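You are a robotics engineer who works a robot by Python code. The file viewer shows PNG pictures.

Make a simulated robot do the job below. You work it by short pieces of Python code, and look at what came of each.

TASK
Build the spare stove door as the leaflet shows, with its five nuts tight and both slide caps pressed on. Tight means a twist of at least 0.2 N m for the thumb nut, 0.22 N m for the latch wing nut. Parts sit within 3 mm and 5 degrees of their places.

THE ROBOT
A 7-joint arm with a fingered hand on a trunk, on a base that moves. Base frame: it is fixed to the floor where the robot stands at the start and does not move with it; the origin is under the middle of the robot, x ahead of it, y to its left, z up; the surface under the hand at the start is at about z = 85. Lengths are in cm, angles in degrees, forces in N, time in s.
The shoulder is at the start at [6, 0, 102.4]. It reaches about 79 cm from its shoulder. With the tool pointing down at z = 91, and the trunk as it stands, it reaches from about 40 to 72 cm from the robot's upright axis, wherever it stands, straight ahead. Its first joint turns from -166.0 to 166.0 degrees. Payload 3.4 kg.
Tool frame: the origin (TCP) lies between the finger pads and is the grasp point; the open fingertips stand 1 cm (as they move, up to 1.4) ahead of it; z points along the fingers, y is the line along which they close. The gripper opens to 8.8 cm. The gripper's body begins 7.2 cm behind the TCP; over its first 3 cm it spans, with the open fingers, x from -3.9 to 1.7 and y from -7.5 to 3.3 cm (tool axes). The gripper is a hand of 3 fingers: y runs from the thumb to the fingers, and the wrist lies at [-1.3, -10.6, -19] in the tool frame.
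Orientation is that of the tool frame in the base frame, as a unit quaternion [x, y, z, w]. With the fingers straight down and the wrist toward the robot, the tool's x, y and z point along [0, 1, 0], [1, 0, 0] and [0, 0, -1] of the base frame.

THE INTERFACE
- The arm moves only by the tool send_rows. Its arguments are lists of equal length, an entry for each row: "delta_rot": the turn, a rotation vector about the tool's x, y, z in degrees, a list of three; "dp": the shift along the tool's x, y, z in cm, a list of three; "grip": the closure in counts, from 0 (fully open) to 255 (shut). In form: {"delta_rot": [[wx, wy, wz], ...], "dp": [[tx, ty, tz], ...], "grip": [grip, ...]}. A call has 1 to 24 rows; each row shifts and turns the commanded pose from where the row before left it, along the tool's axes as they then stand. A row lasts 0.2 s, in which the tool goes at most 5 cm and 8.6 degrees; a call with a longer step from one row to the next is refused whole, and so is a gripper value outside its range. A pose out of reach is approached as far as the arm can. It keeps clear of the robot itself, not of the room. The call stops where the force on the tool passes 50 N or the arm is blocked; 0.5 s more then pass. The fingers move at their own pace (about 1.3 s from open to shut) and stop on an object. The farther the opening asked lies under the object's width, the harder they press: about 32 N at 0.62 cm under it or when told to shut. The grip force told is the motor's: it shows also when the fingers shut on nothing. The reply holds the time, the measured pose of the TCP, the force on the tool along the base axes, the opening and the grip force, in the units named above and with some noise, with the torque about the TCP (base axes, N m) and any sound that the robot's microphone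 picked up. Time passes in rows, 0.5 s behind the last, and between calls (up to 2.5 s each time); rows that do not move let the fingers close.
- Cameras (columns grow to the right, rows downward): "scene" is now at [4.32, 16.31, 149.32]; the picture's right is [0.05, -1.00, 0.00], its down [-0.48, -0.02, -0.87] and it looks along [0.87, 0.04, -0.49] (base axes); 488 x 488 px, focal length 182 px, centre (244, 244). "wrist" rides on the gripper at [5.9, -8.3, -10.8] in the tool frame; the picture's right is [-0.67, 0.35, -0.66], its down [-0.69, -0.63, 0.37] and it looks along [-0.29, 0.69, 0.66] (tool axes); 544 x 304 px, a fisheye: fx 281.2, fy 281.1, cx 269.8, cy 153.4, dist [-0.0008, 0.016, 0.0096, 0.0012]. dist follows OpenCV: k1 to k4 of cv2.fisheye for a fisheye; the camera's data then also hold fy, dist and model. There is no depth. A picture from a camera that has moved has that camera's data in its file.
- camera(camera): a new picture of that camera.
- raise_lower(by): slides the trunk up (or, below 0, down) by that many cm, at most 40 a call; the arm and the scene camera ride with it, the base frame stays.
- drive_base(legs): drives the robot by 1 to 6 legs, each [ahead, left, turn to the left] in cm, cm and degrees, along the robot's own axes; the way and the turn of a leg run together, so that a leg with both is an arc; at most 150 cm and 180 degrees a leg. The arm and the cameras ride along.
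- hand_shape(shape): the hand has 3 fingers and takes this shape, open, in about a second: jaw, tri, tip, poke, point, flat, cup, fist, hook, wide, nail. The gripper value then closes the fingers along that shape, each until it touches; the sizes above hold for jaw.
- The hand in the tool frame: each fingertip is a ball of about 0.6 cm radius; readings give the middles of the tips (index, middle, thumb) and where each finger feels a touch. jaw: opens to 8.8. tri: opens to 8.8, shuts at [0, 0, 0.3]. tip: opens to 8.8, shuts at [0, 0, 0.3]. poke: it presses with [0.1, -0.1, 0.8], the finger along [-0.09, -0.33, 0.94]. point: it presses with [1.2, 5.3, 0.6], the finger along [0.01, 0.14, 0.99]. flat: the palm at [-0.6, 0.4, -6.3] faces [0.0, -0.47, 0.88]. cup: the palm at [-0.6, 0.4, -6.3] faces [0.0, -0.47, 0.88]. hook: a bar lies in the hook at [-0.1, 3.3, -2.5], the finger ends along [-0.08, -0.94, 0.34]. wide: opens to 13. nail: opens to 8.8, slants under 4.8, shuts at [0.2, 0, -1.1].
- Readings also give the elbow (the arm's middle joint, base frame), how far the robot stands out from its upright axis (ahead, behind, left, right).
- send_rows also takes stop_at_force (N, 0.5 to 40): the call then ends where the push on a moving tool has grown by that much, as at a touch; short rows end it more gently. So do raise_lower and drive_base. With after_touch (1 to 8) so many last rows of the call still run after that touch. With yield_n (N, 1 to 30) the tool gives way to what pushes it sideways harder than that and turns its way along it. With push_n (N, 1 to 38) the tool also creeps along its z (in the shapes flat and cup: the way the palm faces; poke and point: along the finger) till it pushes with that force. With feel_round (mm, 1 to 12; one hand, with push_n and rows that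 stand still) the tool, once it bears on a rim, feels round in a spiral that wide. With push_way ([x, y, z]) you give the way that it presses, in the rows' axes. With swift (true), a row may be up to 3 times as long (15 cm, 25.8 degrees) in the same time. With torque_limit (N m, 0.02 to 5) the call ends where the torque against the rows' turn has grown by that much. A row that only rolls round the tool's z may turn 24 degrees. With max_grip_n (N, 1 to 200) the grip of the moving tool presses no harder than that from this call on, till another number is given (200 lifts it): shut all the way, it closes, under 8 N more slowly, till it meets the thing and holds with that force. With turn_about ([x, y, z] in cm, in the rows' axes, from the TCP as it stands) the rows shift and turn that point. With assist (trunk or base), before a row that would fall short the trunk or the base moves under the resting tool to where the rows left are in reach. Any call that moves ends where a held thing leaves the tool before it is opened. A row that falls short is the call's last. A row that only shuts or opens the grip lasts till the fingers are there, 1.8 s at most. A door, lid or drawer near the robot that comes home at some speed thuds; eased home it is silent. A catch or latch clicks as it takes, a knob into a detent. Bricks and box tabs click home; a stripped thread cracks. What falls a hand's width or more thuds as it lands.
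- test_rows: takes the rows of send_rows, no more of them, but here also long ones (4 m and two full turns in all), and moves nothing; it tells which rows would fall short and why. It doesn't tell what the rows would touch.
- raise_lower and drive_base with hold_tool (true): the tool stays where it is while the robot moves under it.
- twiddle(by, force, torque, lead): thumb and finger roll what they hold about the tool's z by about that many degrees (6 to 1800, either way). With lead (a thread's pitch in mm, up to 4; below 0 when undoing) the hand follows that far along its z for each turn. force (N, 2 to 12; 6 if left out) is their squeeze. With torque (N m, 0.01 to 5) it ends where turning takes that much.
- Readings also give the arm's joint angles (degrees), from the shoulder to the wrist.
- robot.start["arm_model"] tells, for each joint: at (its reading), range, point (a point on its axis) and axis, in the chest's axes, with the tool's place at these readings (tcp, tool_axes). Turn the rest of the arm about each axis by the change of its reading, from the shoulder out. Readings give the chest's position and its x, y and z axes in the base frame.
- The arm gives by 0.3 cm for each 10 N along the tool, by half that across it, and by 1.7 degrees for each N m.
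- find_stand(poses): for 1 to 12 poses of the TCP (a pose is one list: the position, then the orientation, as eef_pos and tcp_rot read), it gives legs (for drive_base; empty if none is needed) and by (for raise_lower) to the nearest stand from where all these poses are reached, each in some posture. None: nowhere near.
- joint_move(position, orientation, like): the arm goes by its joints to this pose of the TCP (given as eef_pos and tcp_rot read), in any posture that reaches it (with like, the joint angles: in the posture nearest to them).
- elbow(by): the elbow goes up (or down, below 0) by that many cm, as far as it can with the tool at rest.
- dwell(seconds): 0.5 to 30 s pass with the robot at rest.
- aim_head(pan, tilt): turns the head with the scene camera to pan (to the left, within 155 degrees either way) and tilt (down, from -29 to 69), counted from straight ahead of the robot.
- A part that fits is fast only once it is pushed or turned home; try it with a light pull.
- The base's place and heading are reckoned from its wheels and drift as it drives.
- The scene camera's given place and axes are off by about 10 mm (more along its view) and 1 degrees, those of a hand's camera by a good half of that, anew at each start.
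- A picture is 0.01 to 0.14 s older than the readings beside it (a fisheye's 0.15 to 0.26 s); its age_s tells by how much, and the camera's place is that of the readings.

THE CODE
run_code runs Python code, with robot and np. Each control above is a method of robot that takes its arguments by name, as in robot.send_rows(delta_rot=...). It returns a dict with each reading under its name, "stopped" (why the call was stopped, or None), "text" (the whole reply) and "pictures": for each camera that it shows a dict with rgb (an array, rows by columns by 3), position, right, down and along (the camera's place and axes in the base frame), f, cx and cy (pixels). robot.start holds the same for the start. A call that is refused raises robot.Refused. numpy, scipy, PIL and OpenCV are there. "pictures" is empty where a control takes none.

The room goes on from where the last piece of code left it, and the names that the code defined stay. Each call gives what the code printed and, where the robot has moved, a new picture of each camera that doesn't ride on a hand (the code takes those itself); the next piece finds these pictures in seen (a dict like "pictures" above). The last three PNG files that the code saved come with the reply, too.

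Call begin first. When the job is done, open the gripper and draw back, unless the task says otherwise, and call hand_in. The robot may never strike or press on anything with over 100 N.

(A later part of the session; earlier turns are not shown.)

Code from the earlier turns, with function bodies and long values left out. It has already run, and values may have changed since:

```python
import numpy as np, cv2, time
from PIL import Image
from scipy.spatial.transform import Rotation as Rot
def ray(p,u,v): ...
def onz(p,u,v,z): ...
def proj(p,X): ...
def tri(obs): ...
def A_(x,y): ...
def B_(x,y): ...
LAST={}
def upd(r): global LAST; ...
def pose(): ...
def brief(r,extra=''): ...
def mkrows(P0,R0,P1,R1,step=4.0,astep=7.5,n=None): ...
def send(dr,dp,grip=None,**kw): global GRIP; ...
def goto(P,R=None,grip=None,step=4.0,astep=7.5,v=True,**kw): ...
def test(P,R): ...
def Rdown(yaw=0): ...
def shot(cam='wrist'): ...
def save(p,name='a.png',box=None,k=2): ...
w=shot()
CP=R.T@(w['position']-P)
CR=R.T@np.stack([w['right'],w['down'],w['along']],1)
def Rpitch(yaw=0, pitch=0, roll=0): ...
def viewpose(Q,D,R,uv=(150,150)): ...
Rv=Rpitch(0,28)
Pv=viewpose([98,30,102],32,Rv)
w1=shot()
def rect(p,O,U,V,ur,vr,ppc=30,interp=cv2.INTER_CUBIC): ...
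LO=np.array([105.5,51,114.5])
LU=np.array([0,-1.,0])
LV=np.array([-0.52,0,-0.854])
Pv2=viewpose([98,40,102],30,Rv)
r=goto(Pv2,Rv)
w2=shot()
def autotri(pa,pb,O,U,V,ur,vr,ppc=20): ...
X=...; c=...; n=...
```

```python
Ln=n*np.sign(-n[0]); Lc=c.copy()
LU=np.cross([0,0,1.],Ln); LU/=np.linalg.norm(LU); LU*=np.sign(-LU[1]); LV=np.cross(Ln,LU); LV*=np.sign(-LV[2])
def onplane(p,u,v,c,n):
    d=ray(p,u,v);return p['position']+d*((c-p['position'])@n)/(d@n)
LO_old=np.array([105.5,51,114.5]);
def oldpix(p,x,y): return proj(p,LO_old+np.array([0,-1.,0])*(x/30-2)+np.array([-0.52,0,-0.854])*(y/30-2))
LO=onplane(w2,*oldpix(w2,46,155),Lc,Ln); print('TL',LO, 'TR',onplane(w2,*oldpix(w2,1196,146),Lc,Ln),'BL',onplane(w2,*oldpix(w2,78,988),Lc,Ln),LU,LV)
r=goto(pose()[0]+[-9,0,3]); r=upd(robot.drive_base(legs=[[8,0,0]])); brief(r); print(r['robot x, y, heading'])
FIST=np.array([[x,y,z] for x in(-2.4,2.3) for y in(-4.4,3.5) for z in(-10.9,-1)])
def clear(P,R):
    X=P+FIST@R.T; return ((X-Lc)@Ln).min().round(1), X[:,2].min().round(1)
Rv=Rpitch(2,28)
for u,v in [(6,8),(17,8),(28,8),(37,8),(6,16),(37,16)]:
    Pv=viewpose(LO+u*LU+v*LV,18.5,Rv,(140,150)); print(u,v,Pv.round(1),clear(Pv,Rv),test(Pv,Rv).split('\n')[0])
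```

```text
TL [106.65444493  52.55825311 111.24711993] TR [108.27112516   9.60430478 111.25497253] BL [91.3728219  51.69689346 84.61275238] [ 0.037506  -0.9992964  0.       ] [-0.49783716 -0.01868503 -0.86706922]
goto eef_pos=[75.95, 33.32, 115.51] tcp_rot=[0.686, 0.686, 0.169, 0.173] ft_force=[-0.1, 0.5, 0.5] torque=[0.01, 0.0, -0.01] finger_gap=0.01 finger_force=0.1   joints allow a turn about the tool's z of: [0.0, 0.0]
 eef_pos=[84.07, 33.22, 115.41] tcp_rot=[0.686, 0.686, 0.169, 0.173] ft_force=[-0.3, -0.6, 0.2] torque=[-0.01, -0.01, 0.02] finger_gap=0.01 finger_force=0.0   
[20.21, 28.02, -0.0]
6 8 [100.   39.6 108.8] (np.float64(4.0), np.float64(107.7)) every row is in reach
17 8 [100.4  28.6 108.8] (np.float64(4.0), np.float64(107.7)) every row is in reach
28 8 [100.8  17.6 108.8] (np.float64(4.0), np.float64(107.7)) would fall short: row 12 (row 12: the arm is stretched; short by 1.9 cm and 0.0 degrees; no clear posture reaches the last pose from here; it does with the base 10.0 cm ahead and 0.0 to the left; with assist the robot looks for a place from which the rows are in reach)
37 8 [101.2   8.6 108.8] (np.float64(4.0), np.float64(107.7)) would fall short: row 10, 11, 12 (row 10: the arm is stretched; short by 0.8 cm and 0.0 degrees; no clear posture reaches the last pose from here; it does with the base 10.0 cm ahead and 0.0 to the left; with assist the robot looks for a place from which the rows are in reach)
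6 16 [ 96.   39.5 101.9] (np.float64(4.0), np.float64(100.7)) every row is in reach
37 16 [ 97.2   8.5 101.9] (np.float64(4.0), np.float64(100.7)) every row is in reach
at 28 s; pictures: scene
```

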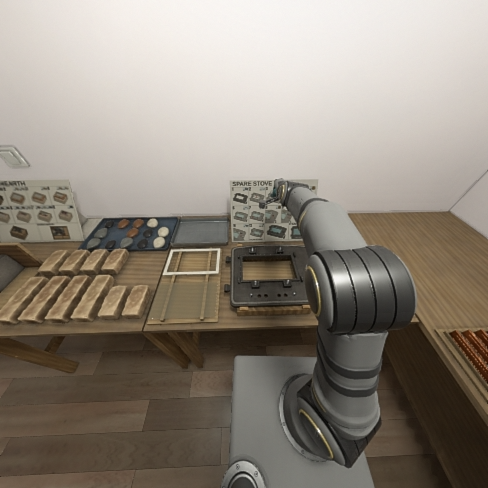

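```python
LS={}
for u,v,D in [(6,8,18.5),(14,8,18.5),(21,8.5,19),(29,10,20),(36,11,21),(36,16,18.5),(29,16,18.5),(21,16,18.5),(14,16,18.5),(6,16,18.5)]:
    Pv=viewpose(LO+u*LU+v*LV,D,Rv,(140,150))
    t=test(Pv,Rv)
    if not t.startswith('every'): print(u,v,t[:100]); continue
    r=goto(Pv,Rv,v=False,stop_at_force=8) ; robot.dwell(seconds=0.5)
    if r['stopped']: brief(r); break
    LS[(u,v)]=shot()
ks=list(LS)
def panel(p,u0,v0,du=8.4,dv=9.4,ppc=55): return rect(p,LO,LU,LV,(u0,u0+du),(v0,v0+dv),ppc,cv2.INTER_LANCZOS4)
top=[panel(LS[k],0.8+8*i,2.6) for i,k in enumerate(ks[:5])]
mid=[panel(LS[k],0.8+8*i,11.4) for i,k in enumerate(ks[5:][::-1])]
Image.fromarray(np.vstack([np.hstack(top[:3]),np.hstack(top[3:]+mid[:1])])).save('a.png')
Image.fromarray(np.vstack([np.hstack(mid[1:3]),np.hstack(mid[3:])])).save('b.png')
```

```text
36 11 would fall short: row 9, 11 (row 9: the arm is stretched; short by 0.6 cm and 0.0 degrees; no clear 
Traceback (most recent call last):
  File "code11", line 14, in <module>
    Image.fromarray(np.vstack([np.hstack(top[:3]),np.hstack(top[3:]+mid[:1])])).save('a.png')
                    ~~~~~~~~~^^^^^^^^^^^^^^^^^^^^^^^^^^^^^^^^^^^^^^^^^^^^^^^^^
ValueError: all the input array dimensions except for the concatenation axis must match exactly, but along dimension 1, the array at index 0 has size 1389 and the array at index 1 has size 1388
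at 69 s; pictures: scene
```

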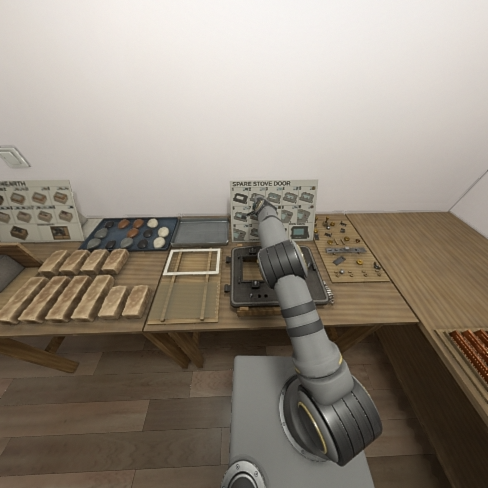

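```python
def rect(p,O,U,V,ur,vr,ppc=30,interp=cv2.INTER_CUBIC):
    us=ur[0]+(np.arange(int(round((ur[1]-ur[0])*ppc)))+.5)/ppc; vs=vr[0]+(np.arange(int(round((vr[1]-vr[0])*ppc)))+.5)/ppc
    X=np.array(O)[None,None]+us[None,:,None]*np.array(U)[None,None]+vs[:,None,None]*np.array(V)[None,None]
    uv=proj(p,X).astype(np.float32)
    return cv2.remap(p['rgb'],uv[...,0],uv[...,1],interp)
def enh(im,lo=0.5,hi=99.7,sharp=0.8,sig=2.5):
    f=im.astype(np.float32); m=f.max(2)>0
    a,b=np.percentile(f[m],[lo,hi]); f=(f-a)/(b-a)*255
    f=f+sharp*(f-cv2.GaussianBlur(f,(0,0),sig)); return np.clip(f,0,255).astype(np.uint8)
def panel(p,u0,v0,du=8.4,dv=9.4,ppc=60): return enh(rect(p,LO,LU,LV,(u0,u0+du),(v0,v0+dv),ppc,cv2.INTER_LANCZOS4))
top=[panel(LS[k],0.8+8.1*i,2.8) for i,k in enumerate([(6,8),(14,8),(21,8.5),(29,10),(36,16)])]
mid=[panel(LS[k],0.8+8.1*i,11.8) for i,k in enumerate([(6,16),(14,16),(21,16),(29,16),(36,16)])]
Image.fromarray(np.vstack([np.hstack(top[:3]),np.hstack(top[3:]+mid[:1])])).save('a.png')
Image.fromarray(np.vstack([np.hstack(mid[1:3]),np.hstack(mid[3:])])).save('b.png')
```

```text
at 69 s; pictures: a.png, b.png
```

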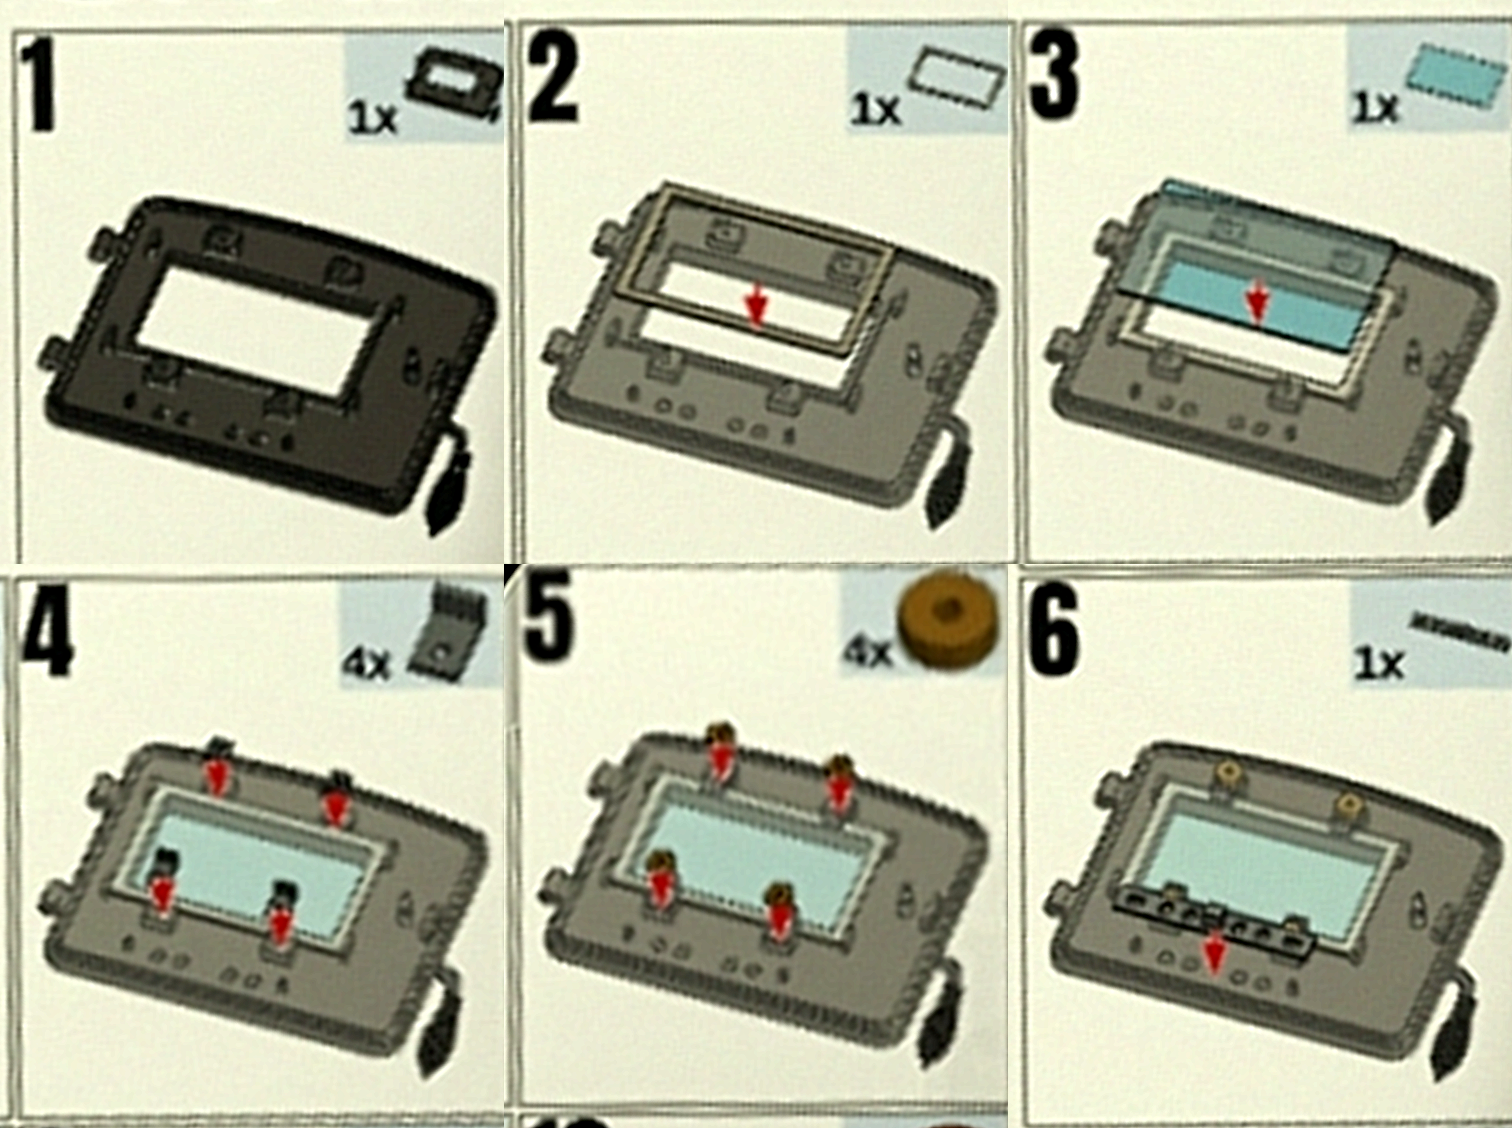

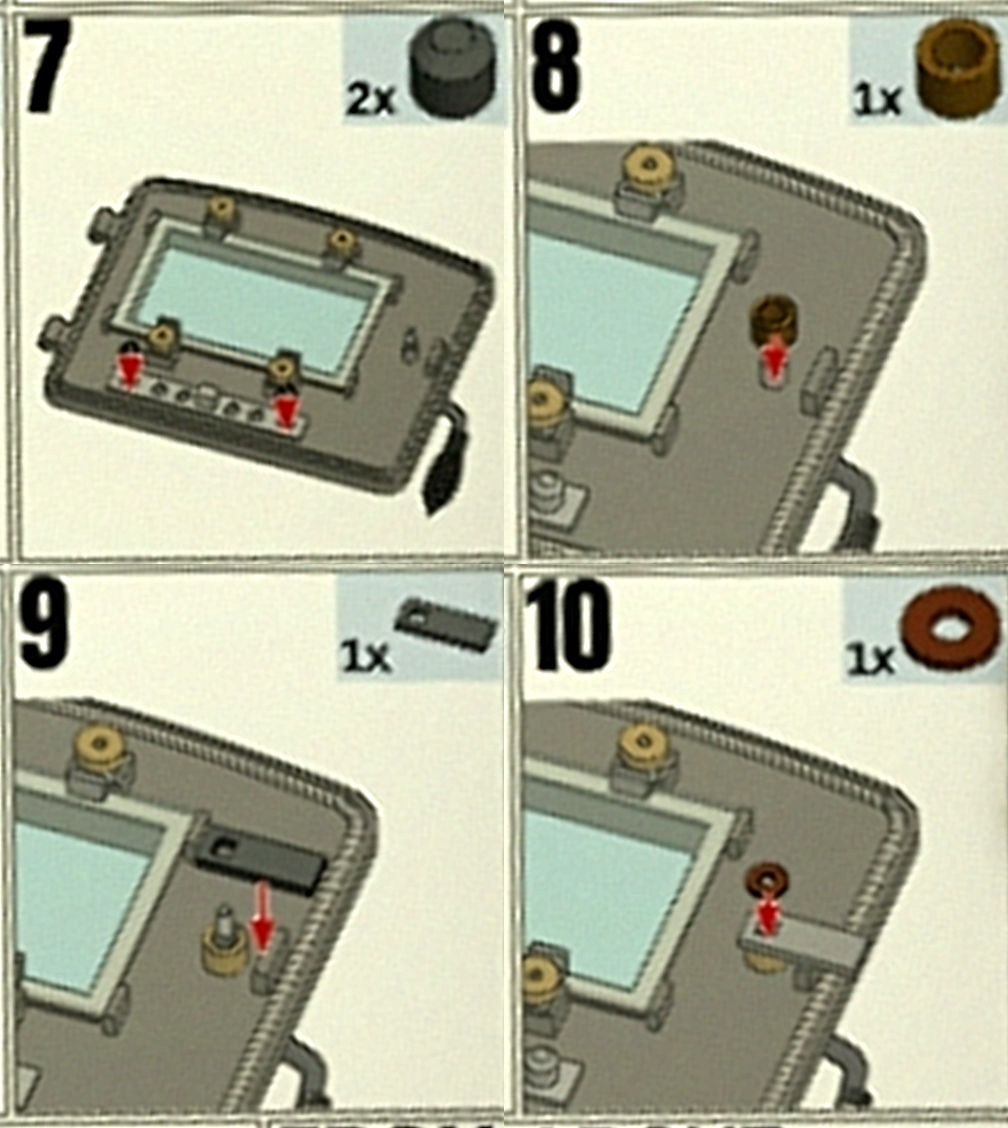

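```python
Rv2=Rpitch(2,15)
pl=[]
for u in [5,13,23,35]:
    Pv=viewpose(LO+u*LU+25*LV,21,Rv2,(125,175)); print(u,Pv.round(1),clear(Pv,Rv2),test(Pv,Rv2).split('\n')[0][:80]); pl.append((u,Pv))
```

```text
5 [92.4 40.6 97.9] (np.float64(4.3), np.float64(97.7)) every row is in reach
13 [92.7 32.6 97.9] (np.float64(4.3), np.float64(97.7)) every row is in reach
23 [93.1 22.6 97.9] (np.float64(4.3), np.float64(97.7)) every row is in reach
35 [93.6 10.6 97.9] (np.float64(4.3), np.float64(97.7)) every row is in reach
at 69 s; pictures: scene
```

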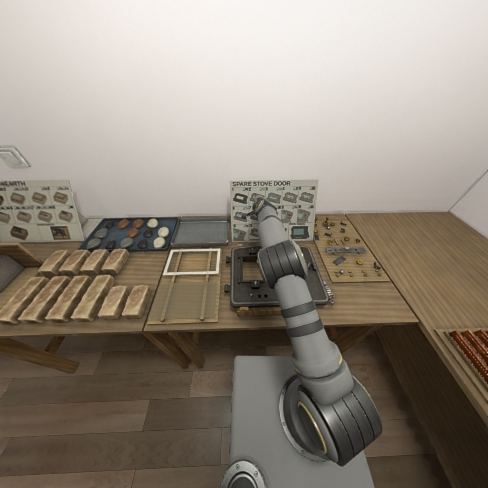

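```python
for u,Pv in pl:
    r=goto(Pv,Rv2,v=False,stop_at_force=8); robot.dwell(seconds=0.5)
    if r['stopped']: brief(r); break
    LS[(u,25)]=shot()
a=panel(LS[(5,25)],0.8,20.5,ppc=80);b=panel(LS[(13,25)],8.9,20.5,ppc=80)
Image.fromarray(np.hstack([a,b])).save('a.png')
a=panel(LS[(23,25)],17,20.5,du=12.2,ppc=65);b=panel(LS[(35,25)],29,20.5,du=12.2,ppc=65)
Image.fromarray(np.hstack([a,b])).save('b.png')
r=goto(pose()[0]+[-10,0,10])
```

```text
goto eef_pos=[83.48, 10.58, 107.73] tcp_rot=[0.687, 0.714, 0.096, 0.089] ft_force=[0.3, -0.9, 0.1] torque=[0.0, 0.01, 0.02] finger_gap=0.01 finger_force=0.1   joints allow a turn about the tool's z of: [100.0, -50.0]
at 89 s; pictures: scene, a.png, b.png
```

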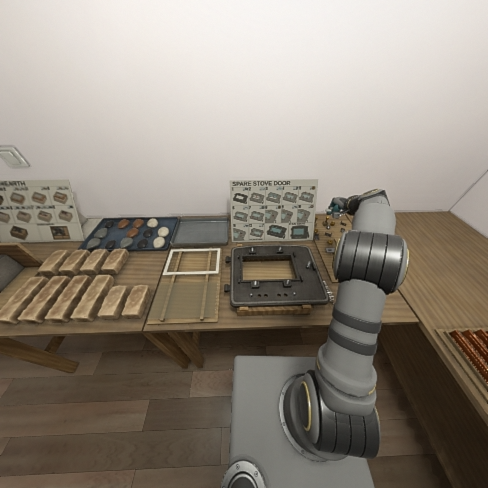

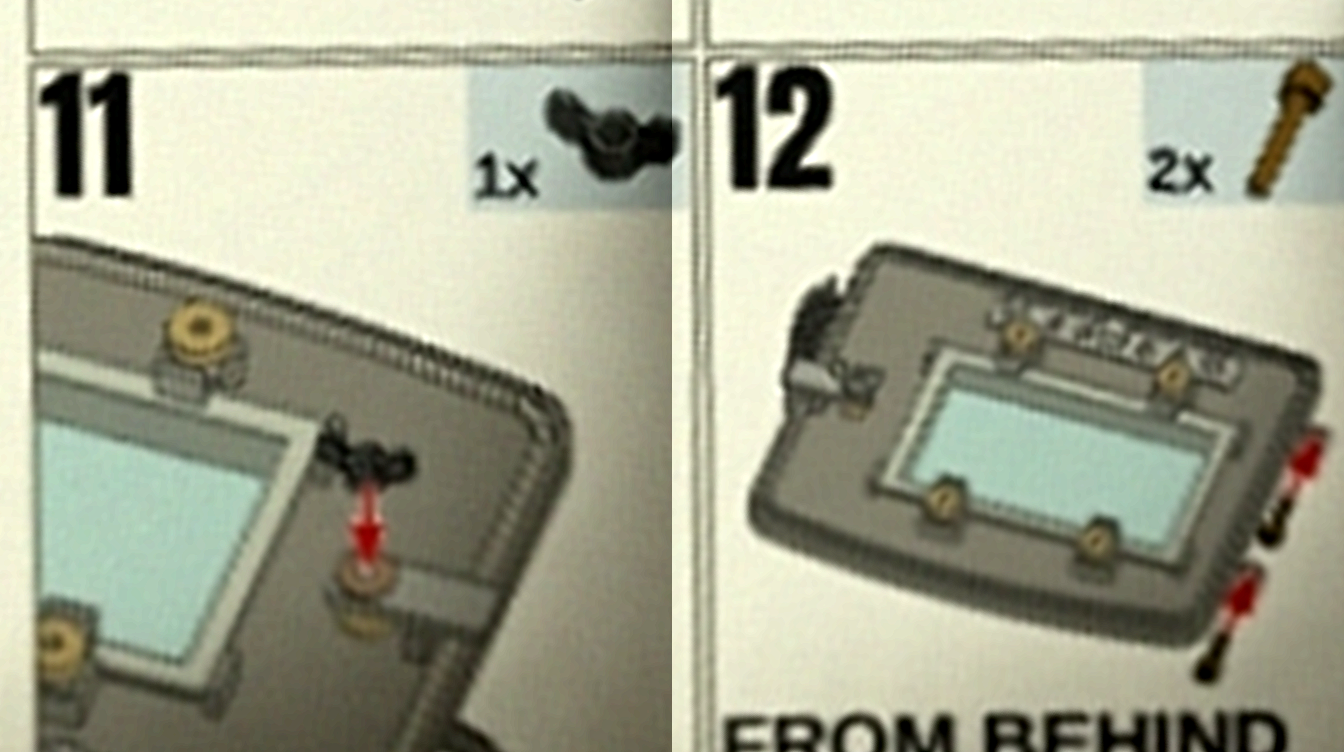

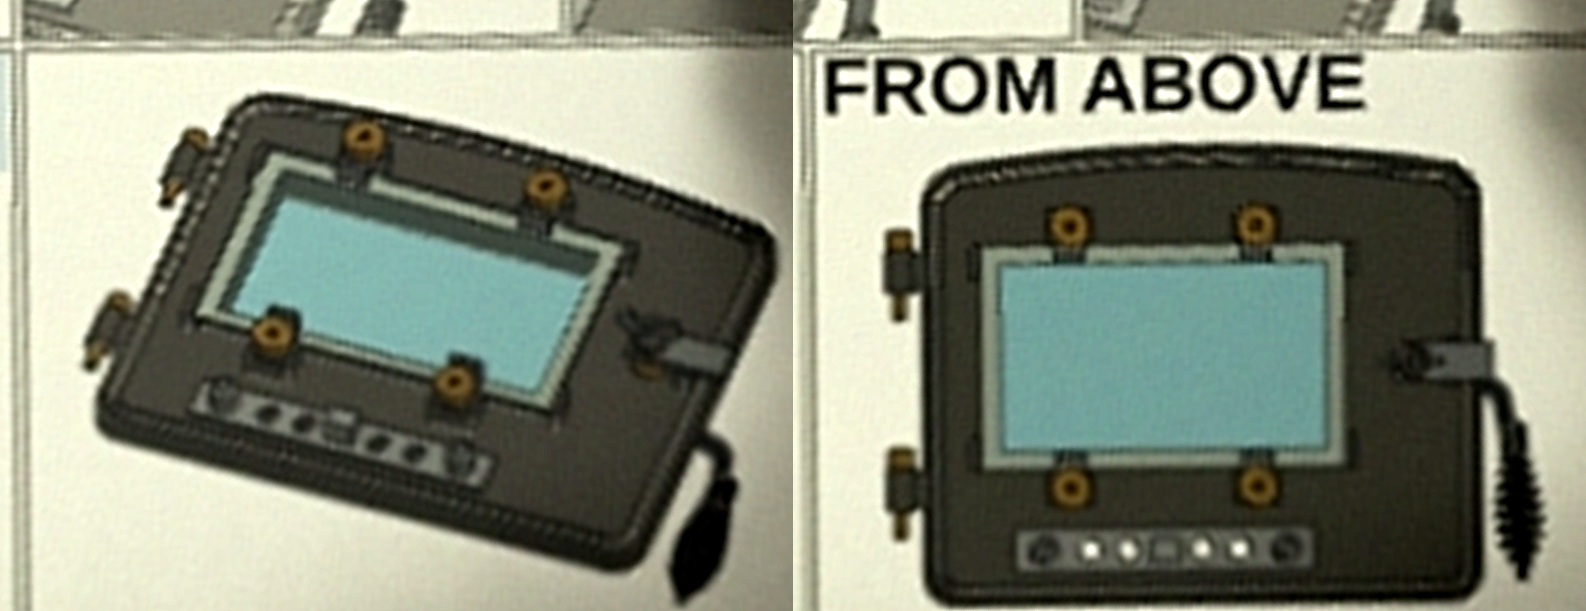

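```python
for i in range(5):
    r=upd(robot.dwell(seconds=0.5)); p=shot()
    print(r['eef_pos'],r['tcp_rot'],r['joint angles'],r['chest position'],r['robot x, y, heading'],p['position'],p['along'])
print(r['text'])
def topview(p,z,xr,yr,ppc=30,interp=cv2.INTER_CUBIC):
    # image: up=+x, left=+y
    return rect(p,[xr[1],yr[1],z],[0,-1,0],[-1,0,0],(0,yr[1]-yr[0]),(0,xr[1]-xr[0]),ppc,interp)
def grid(im,xr,yr,ppc,step=2,col=(0,255,255)):
    im=np.ascontiguousarray(im).copy()
    for x in np.arange(np.ceil(xr[0]/step)*step,xr[1],step):
        v=int(round((xr[1]-x)*ppc-.5)); cv2.line(im,(0,v),(10,v),col,1); cv2.putText(im,f'{x:g}',(12,v+4),0,0.4,col,1)
        for y in np.arange(np.ceil(yr[0]/step)*step,yr[1],step):
            cv2.circle(im,(int(round((yr[1]-y)*ppc-.5)),v),1,col,-1)
    for y in np.arange(np.ceil(yr[0]/step)*step,yr[1],step):
        u=int(round((yr[1]-y)*ppc-.5)); cv2.line(im,(u,0),(u,10),col,1); cv2.putText(im,f'{y:g}',(u-8,22),0,0.4,col,1)
    return im
Rs=Rpitch(-20,0)
for Q in [(74,-5,86),(88,-5,86),(102,-5,86)]:
    Pv=viewpose(Q,28,Rs,(140,170));print(Pv,test(Pv,Rs)[:150])
```

```text
[83.45, 10.53, 107.74] [0.687, 0.715, 0.095, 0.089] [5.4, 33.2, -28.3, 77.9, 65.3, 38.3, -67.0] [20.06, 28.26, 109.22] [20.21, 28.02, -0.0] [ 72.5   16.03 116.13] [ 0.8523 -0.2482 -0.4604]
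[83.46, 10.53, 107.73] [0.687, 0.715, 0.095, 0.089] [5.4, 33.3, -28.3, 77.9, 65.3, 38.3, -67.0] [20.06, 28.26, 109.22] [20.21, 28.02, -0.0] [ 72.51  16.03 116.12] [ 0.8522 -0.2483 -0.4605]
[83.46, 10.53, 107.73] [0.687, 0.715, 0.095, 0.089] [5.4, 33.2, -28.3, 77.9, 65.3, 38.3, -67.0] [20.06, 28.26, 109.22] [20.21, 28.02, -0.0] [ 72.51  16.03 116.12] [ 0.8522 -0.2483 -0.4604]
[83.46, 10.53, 107.73] [0.687, 0.715, 0.095, 0.089] [5.4, 33.2, -28.3, 77.9, 65.3, 38.3, -67.0] [20.06, 28.26, 109.22] [20.21, 28.02, -0.0] [ 72.51  16.03 116.12] [ 0.8522 -0.2482 -0.4605]
[83.46, 10.53, 107.73] [0.687, 0.715, 0.095, 0.089] [5.4, 33.2, -28.3, 77.9, 65.3, 38.3, -67.0] [20.06, 28.26, 109.22] [20.21, 28.02, -0.0] [ 72.51  16.03 116.12] [ 0.8522 -0.2483 -0.4604]
clock: 91.8
eef_pos: [83.46, 10.53, 107.73]
tcp_rot: [0.687, 0.715, 0.095, 0.089]
ft_force: [-0.4, 0.2, 0.1]
mean force: [0.12, -0.29, -0.15]
torque: [0.01, -0.01, 0.0]
finger_gap: 0.01
finger_force: 0.0
shape: fist
fingertips: [[0.38, -0.3, -4.93], [-0.79, -0.64, -4.9], [1.74, 1.49, -1.68]]
joint angles: [5.4, 33.2, -28.3, 77.9, 65.3, 38.3, -67.0]
elbow: [42.63, 25.31, 129.19]
trunk travel left (down, up): [-56.7, 2.3]
robot x, y, heading: [20.21, 28.02, -0.0]
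stands out: [65.4, 24.6, 24.4, 24.9]
chest position: [20.06, 28.26, 109.22]
chest axes: [[1.0, 0.0013, 0.0001], [-0.0013, 1.0, -0.0003], [-0.0001, 0.0003, 1.0]]
head pan, tilt: [0.1, 45.1]
[ 68.33722047  -9.18169362 100.49893935] every row is in reach
fingertips at the last pose, as now bent (base frame): [[68.0, -8.6, 105.5], [67.4, -9.6, 105.5], [70.3, -8.0, 102.2]]
[ 82.33722047  -9.18169362 100.49893935] would fall short: row 12 (row 12: the arm is stretched; short by 1.8 cm and 2.0 degrees; no clear posture reaches the last pose from here; it does wit
[ 96.33722047  -9.18169362 100.49893935] would fall short: row 6, 7, 8, 9, 10, 11, 12 (row 6: the arm is stretched; short by 1.6 cm and 2.0 degrees; no clear posture reaches the last pose fro
at 92 s; pictures: scene
```

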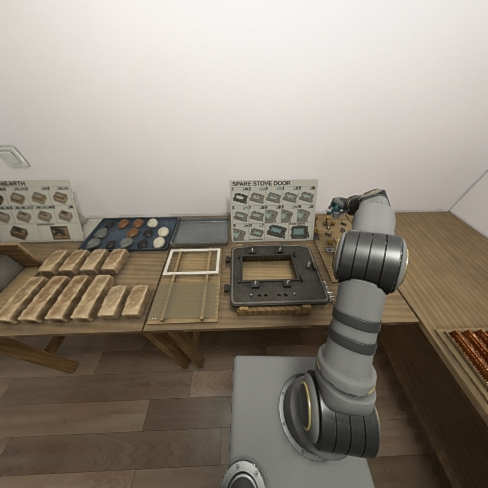

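```python
SV=[]
for Q,yaw,pit,D in [((74,-5,85.5),-20,0,28),((86,-5,85.5),-20,8,28),((100,-4,85.5),-20,22,28)]:
    Rs=Rpitch(yaw,pit);Pv=viewpose(Q,D,Rs,(140,170));t=test(Pv,Rs);print(Pv,t[:150])
    if t.startswith('every'):
        r=goto(Pv,Rs,v=False);robot.dwell(seconds=0.5);SV.append(shot())
for i,p in enumerate(SV): save(p,'abc'[i]+'.png',(0,0,330,304),3.5)
```

```text
[68.33722047 -9.18169362 99.99893935] every row is in reach
fingertips at the last pose, as now bent (base frame): [[68.1, -8.6, 105.0], [67.4, -9.6, 105.0], [70.3, -8.0, 101.7]]
[78.47663384 -8.50449547 99.31630736] every row is in reach
fingertips at the last pose, as now bent (base frame): [[77.7, -7.7, 104.1], [77.1, -8.8, 104.1], [80.3, -7.3, 101.1]]
[89.49961979 -6.42095097 97.48556998] every row is in reach
fingertips at the last pose, as now bent (base frame): [[87.6, -5.3, 102.0], [87.0, -6.4, 101.9], [90.9, -5.1, 99.6]]
at 97 s; pictures: scene, a.png, b.png, c.png
```

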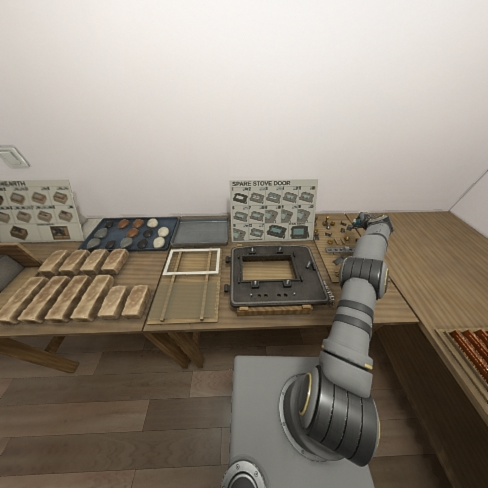

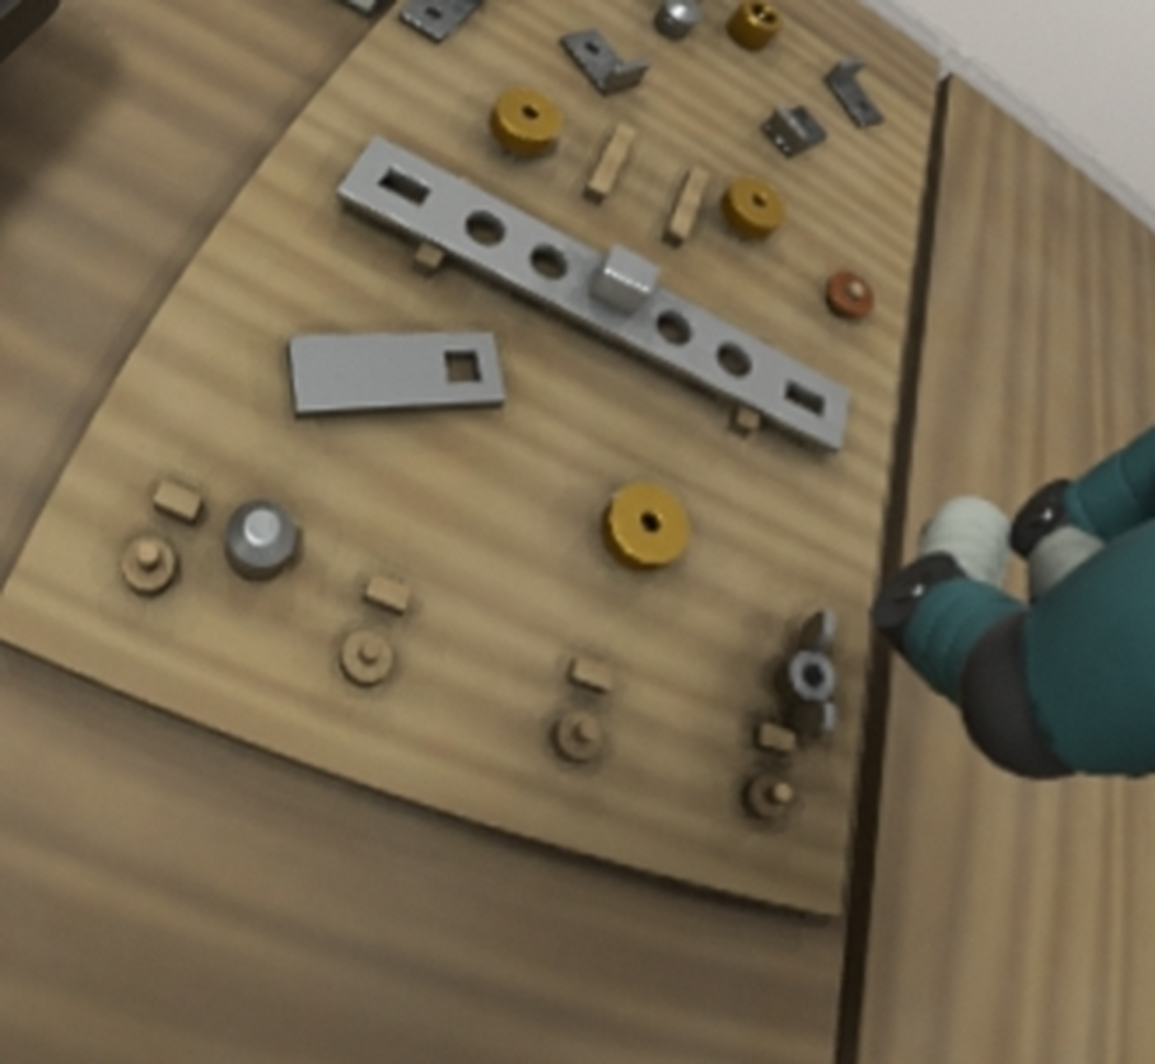

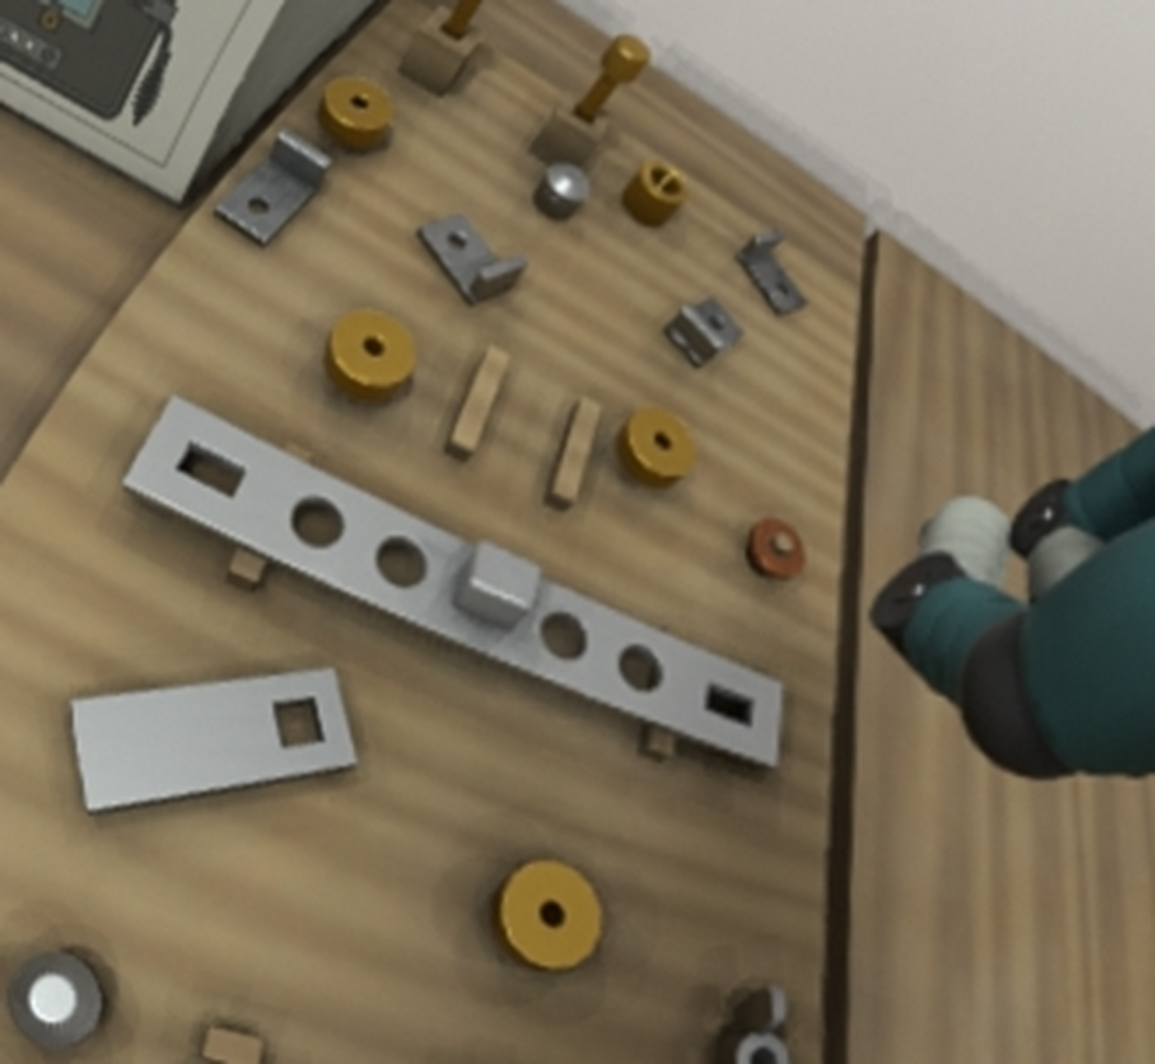

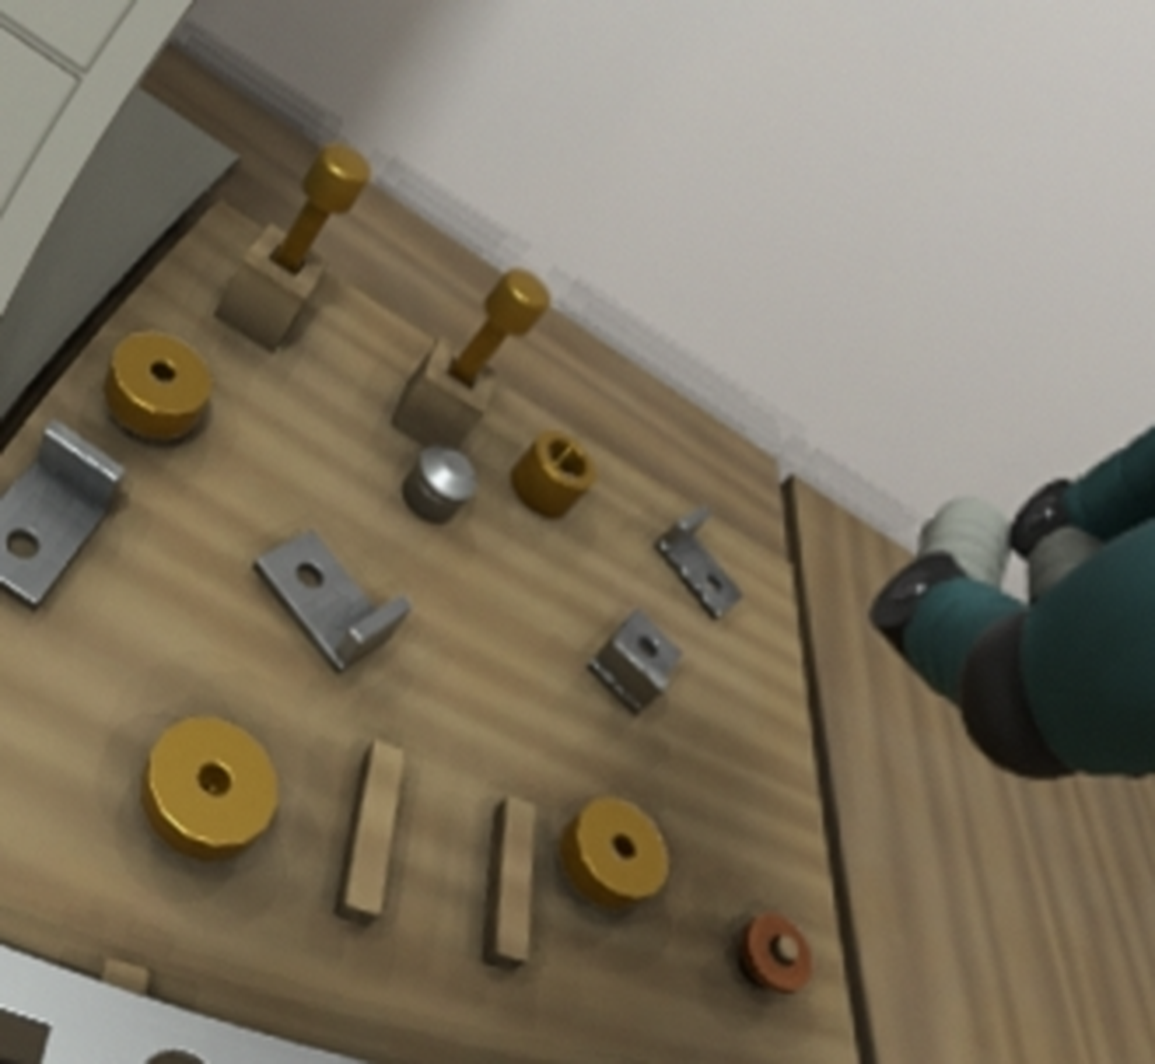

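```python
def camR(p): return np.stack([p['right'],p['down'],p['along']],1)
for p in [w,w1,w2]+list(LS.values())[::3]+SV:
    P,R=p['tool']; print((R.T@(p['position']-P)).round(2), np.degrees(Rot.from_matrix(R.T@camR(p)@CR.T).as_rotvec()).round(2))
xr=(64,118);yr=(-22,12)
ims=[grid(topview(p,85.6,xr,yr,16),xr,yr,16,4) for p in SV]
Image.fromarray(np.hstack(ims)).save('a.png')
```

```text
[  5.75  -8.13 -10.79] [-0. -0.  0.]
[  5.69  -8.25 -10.64] [ 0.03 -0.17 -0.12]
[  5.9   -8.14 -10.74] [ 0.11 -0.03 -0.16]
[  5.78  -8.36 -10.76] [-0.07 -0.1  -0.25]
[  5.81  -8.28 -10.85] [-0.09 -0.11 -0.08]
[  5.88  -8.32 -10.79] [-0.22 -0.1  -0.09]
[  5.98  -8.2  -10.82] [-0.09 -0.05 -0.23]
[  6.01  -8.39 -10.72] [ 0.03  0.02 -0.  ]
[  5.96  -8.21 -10.94] [ 0.09 -0.04 -0.11]
[  5.9   -8.29 -10.76] [-0.23  0.01  0.02]
[  5.93  -8.24 -10.91] [-0.02 -0.21 -0.21]
at 97 s; pictures: a.png
```

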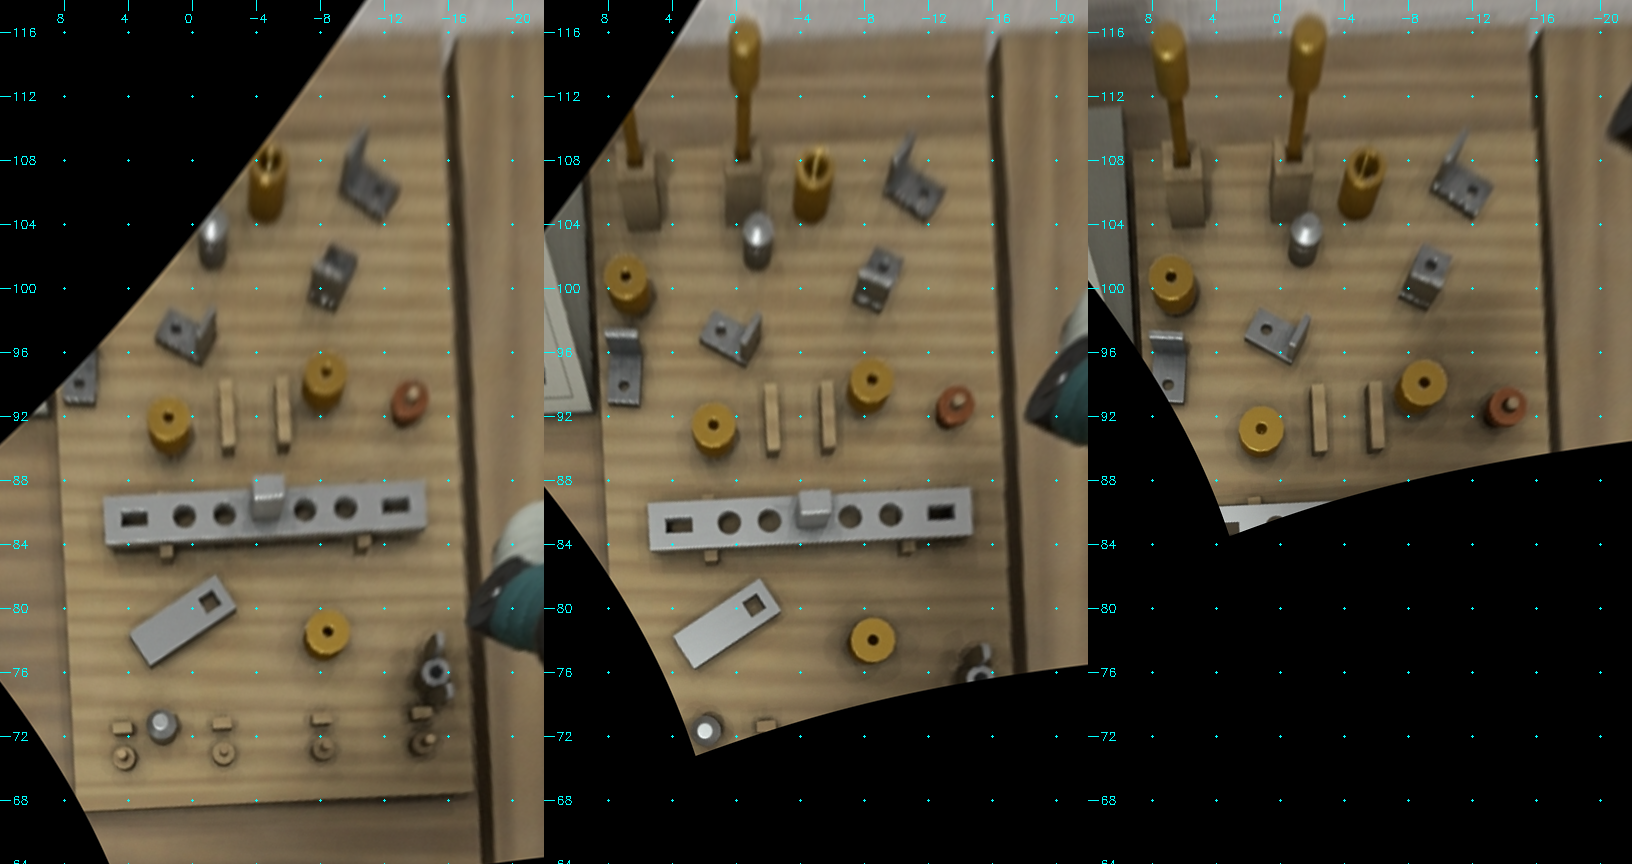

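```python
r=goto([78,5,112],Rpitch(0,15),v=False)
Qc=LO+21*LU+14*LV
dview=np.array([0.01,0.49,0.87]);dview/=np.linalg.norm(dview)
CAL=[]
poses=[]
for yaw,pit,spin,D,du in [(-20,28,0,26,8),(0,28,40,26,4),(0,28,80,26,0),(0,10,50,26,0),(20,28,0,26,-8),(15,15,-40,26,-4),(0,35,-60,28,0),(0,8,0,25,0),(-15,15,-30,24,4),(0,30,0,34,0)]:
    R=Rpitch(yaw,pit)@Rot.from_rotvec(np.radians(spin)*dview).as_matrix()
    P=viewpose(Qc+du*LU,D,R,(150,150)); poses.append((P,R))
    C=P+R@CP; Wr=P+R@[-1.3,-10.6,-19]
    print(P.round(1),clear(P,R),C.round(1),Wr.round(1))
```

```text
[ 89.4  20.6 107.3] (np.float64(12.4), np.float64(106.1)) [ 79.9  30.2 113. ] [ 71.8  25.7 119.1]
[ 88.5  21.3 103.6] (np.float64(11.9), np.float64(101.8)) [ 78.5  26.8 112.8] [ 69.8  20.2 114.8]
[ 86.7  28.5 101. ] (np.float64(12.1), np.float64(99.0)) [ 78.4  31.1 112.8] [ 67.8  28.  111.8]
[ 89.6  25.9 106.5] (np.float64(11.1), np.float64(106.1)) [ 83.7  30.9 119. ] [ 75.2  24.9 122.8]
[ 93.2  30.  107.3] (np.float64(8.9), np.float64(106.1)) [ 79.8  31.2 113. ] [ 76.5  22.5 119.1]
[ 96.4  30.3 111.8] (np.float64(8.1), np.float64(111.1)) [ 83.   30.  117.8] [ 82.5  25.5 127.9]
[ 90.   29.4 111.1] (np.float64(14.1), np.float64(109.1)) [ 75.4  30.7 111.5] [ 70.8  28.7 121.4]
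[ 94.7  24.9 109.3] (np.float64(8.0), np.float64(109.7)) [ 85.2  30.7 118.9] [ 81.6  23.6 126.7]
[ 95.4  23.9 109.9] (np.float64(7.8), np.float64(109.2)) [ 84.3  31.  116.3] [ 80.8  26.6 125.9]
[ 83.6  24.7 111. ] (np.float64(19.8), np.float64(109.6)) [ 71.1  30.5 116.3] [ 64.9  23.4 122.1]
at 99 s; pictures: scene
```

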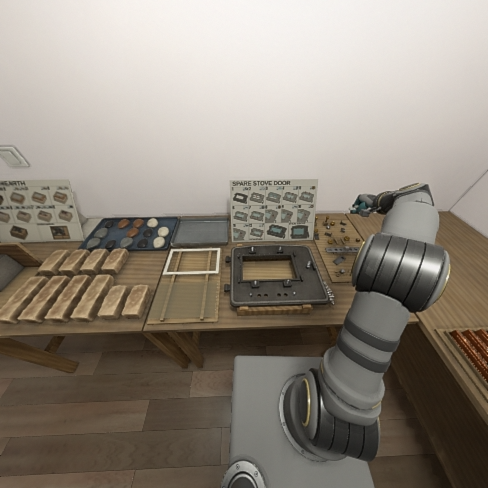

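```python
for i,(P,R) in enumerate(poses):
    P=P+[0,0,2.5] if P[2]<105 else P
    t=test(P,R)
    if not t.startswith('every'):
        P=P+[-4,0,0]; t=test(P,R)
        if not t.startswith('every'): print(i,t[:160]); continue
    r=goto(P,R,v=False); upd(robot.dwell(seconds=0.6))
    if r['stopped']: brief(r); break
    CAL.append(shot()); print(i,LAST['joint angles'],(pose()[0]-P).round(2))
Image.fromarray(np.vstack([np.hstack([p['rgb'] for p in CAL[i:i+3]]+[np.zeros_like(w['rgb'])]*(3-len(CAL[i:i+3]))) for i in range(0,len(CAL),3)])).save('a.png')
```

```text
0 [-29.2, 39.6, -46.5, 85.1, 59.9, 4.0, -30.8] [-0.07 -0.01  0.01]
1 [30.2, 32.8, 25.7, 89.9, 52.4, -4.7, -28.5] [-0.04 -0.14 -0.05]
2 [35.6, 35.9, 44.2, 100.0, 62.8, -24.0, -1.1] [0.19 0.04 0.07]
3 [35.4, 48.7, 55.5, 68.7, 116.7, -42.1, -99.6] [-0.08  0.15 -0.14]
4 [43.6, 75.4, 88.7, 66.1, 97.5, -29.8, -172.8] [-0.12 -0.17  0.1 ]
5 would fall short: row 1, 2, 3, 4, 5, 6, 7, 8, 9, 10, 11, 12 (row 1: joint 7 at its end (1 is at the shoulder); short by 0.3 cm and 3.0 degrees; another posture 
6 [54.9, 44.7, 76.6, 98.6, 62.0, -23.8, -156.5] [ 0.14  0.03 -0.08]
7 [33.6, 60.8, 73.9, 51.2, 109.0, -53.3, -161.0] [-0.09 -0.06  0.08]
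8 [32.1, 56.6, 68.0, 57.2, 98.5, -48.8, -166.0] [0.08 0.05 0.07]
9 [66.0, 36.9, 75.7, 102.9, 68.4, -19.5, -98.9] [-0.18 -0.03 -0.04]
at 122 s; pictures: scene, a.png
```

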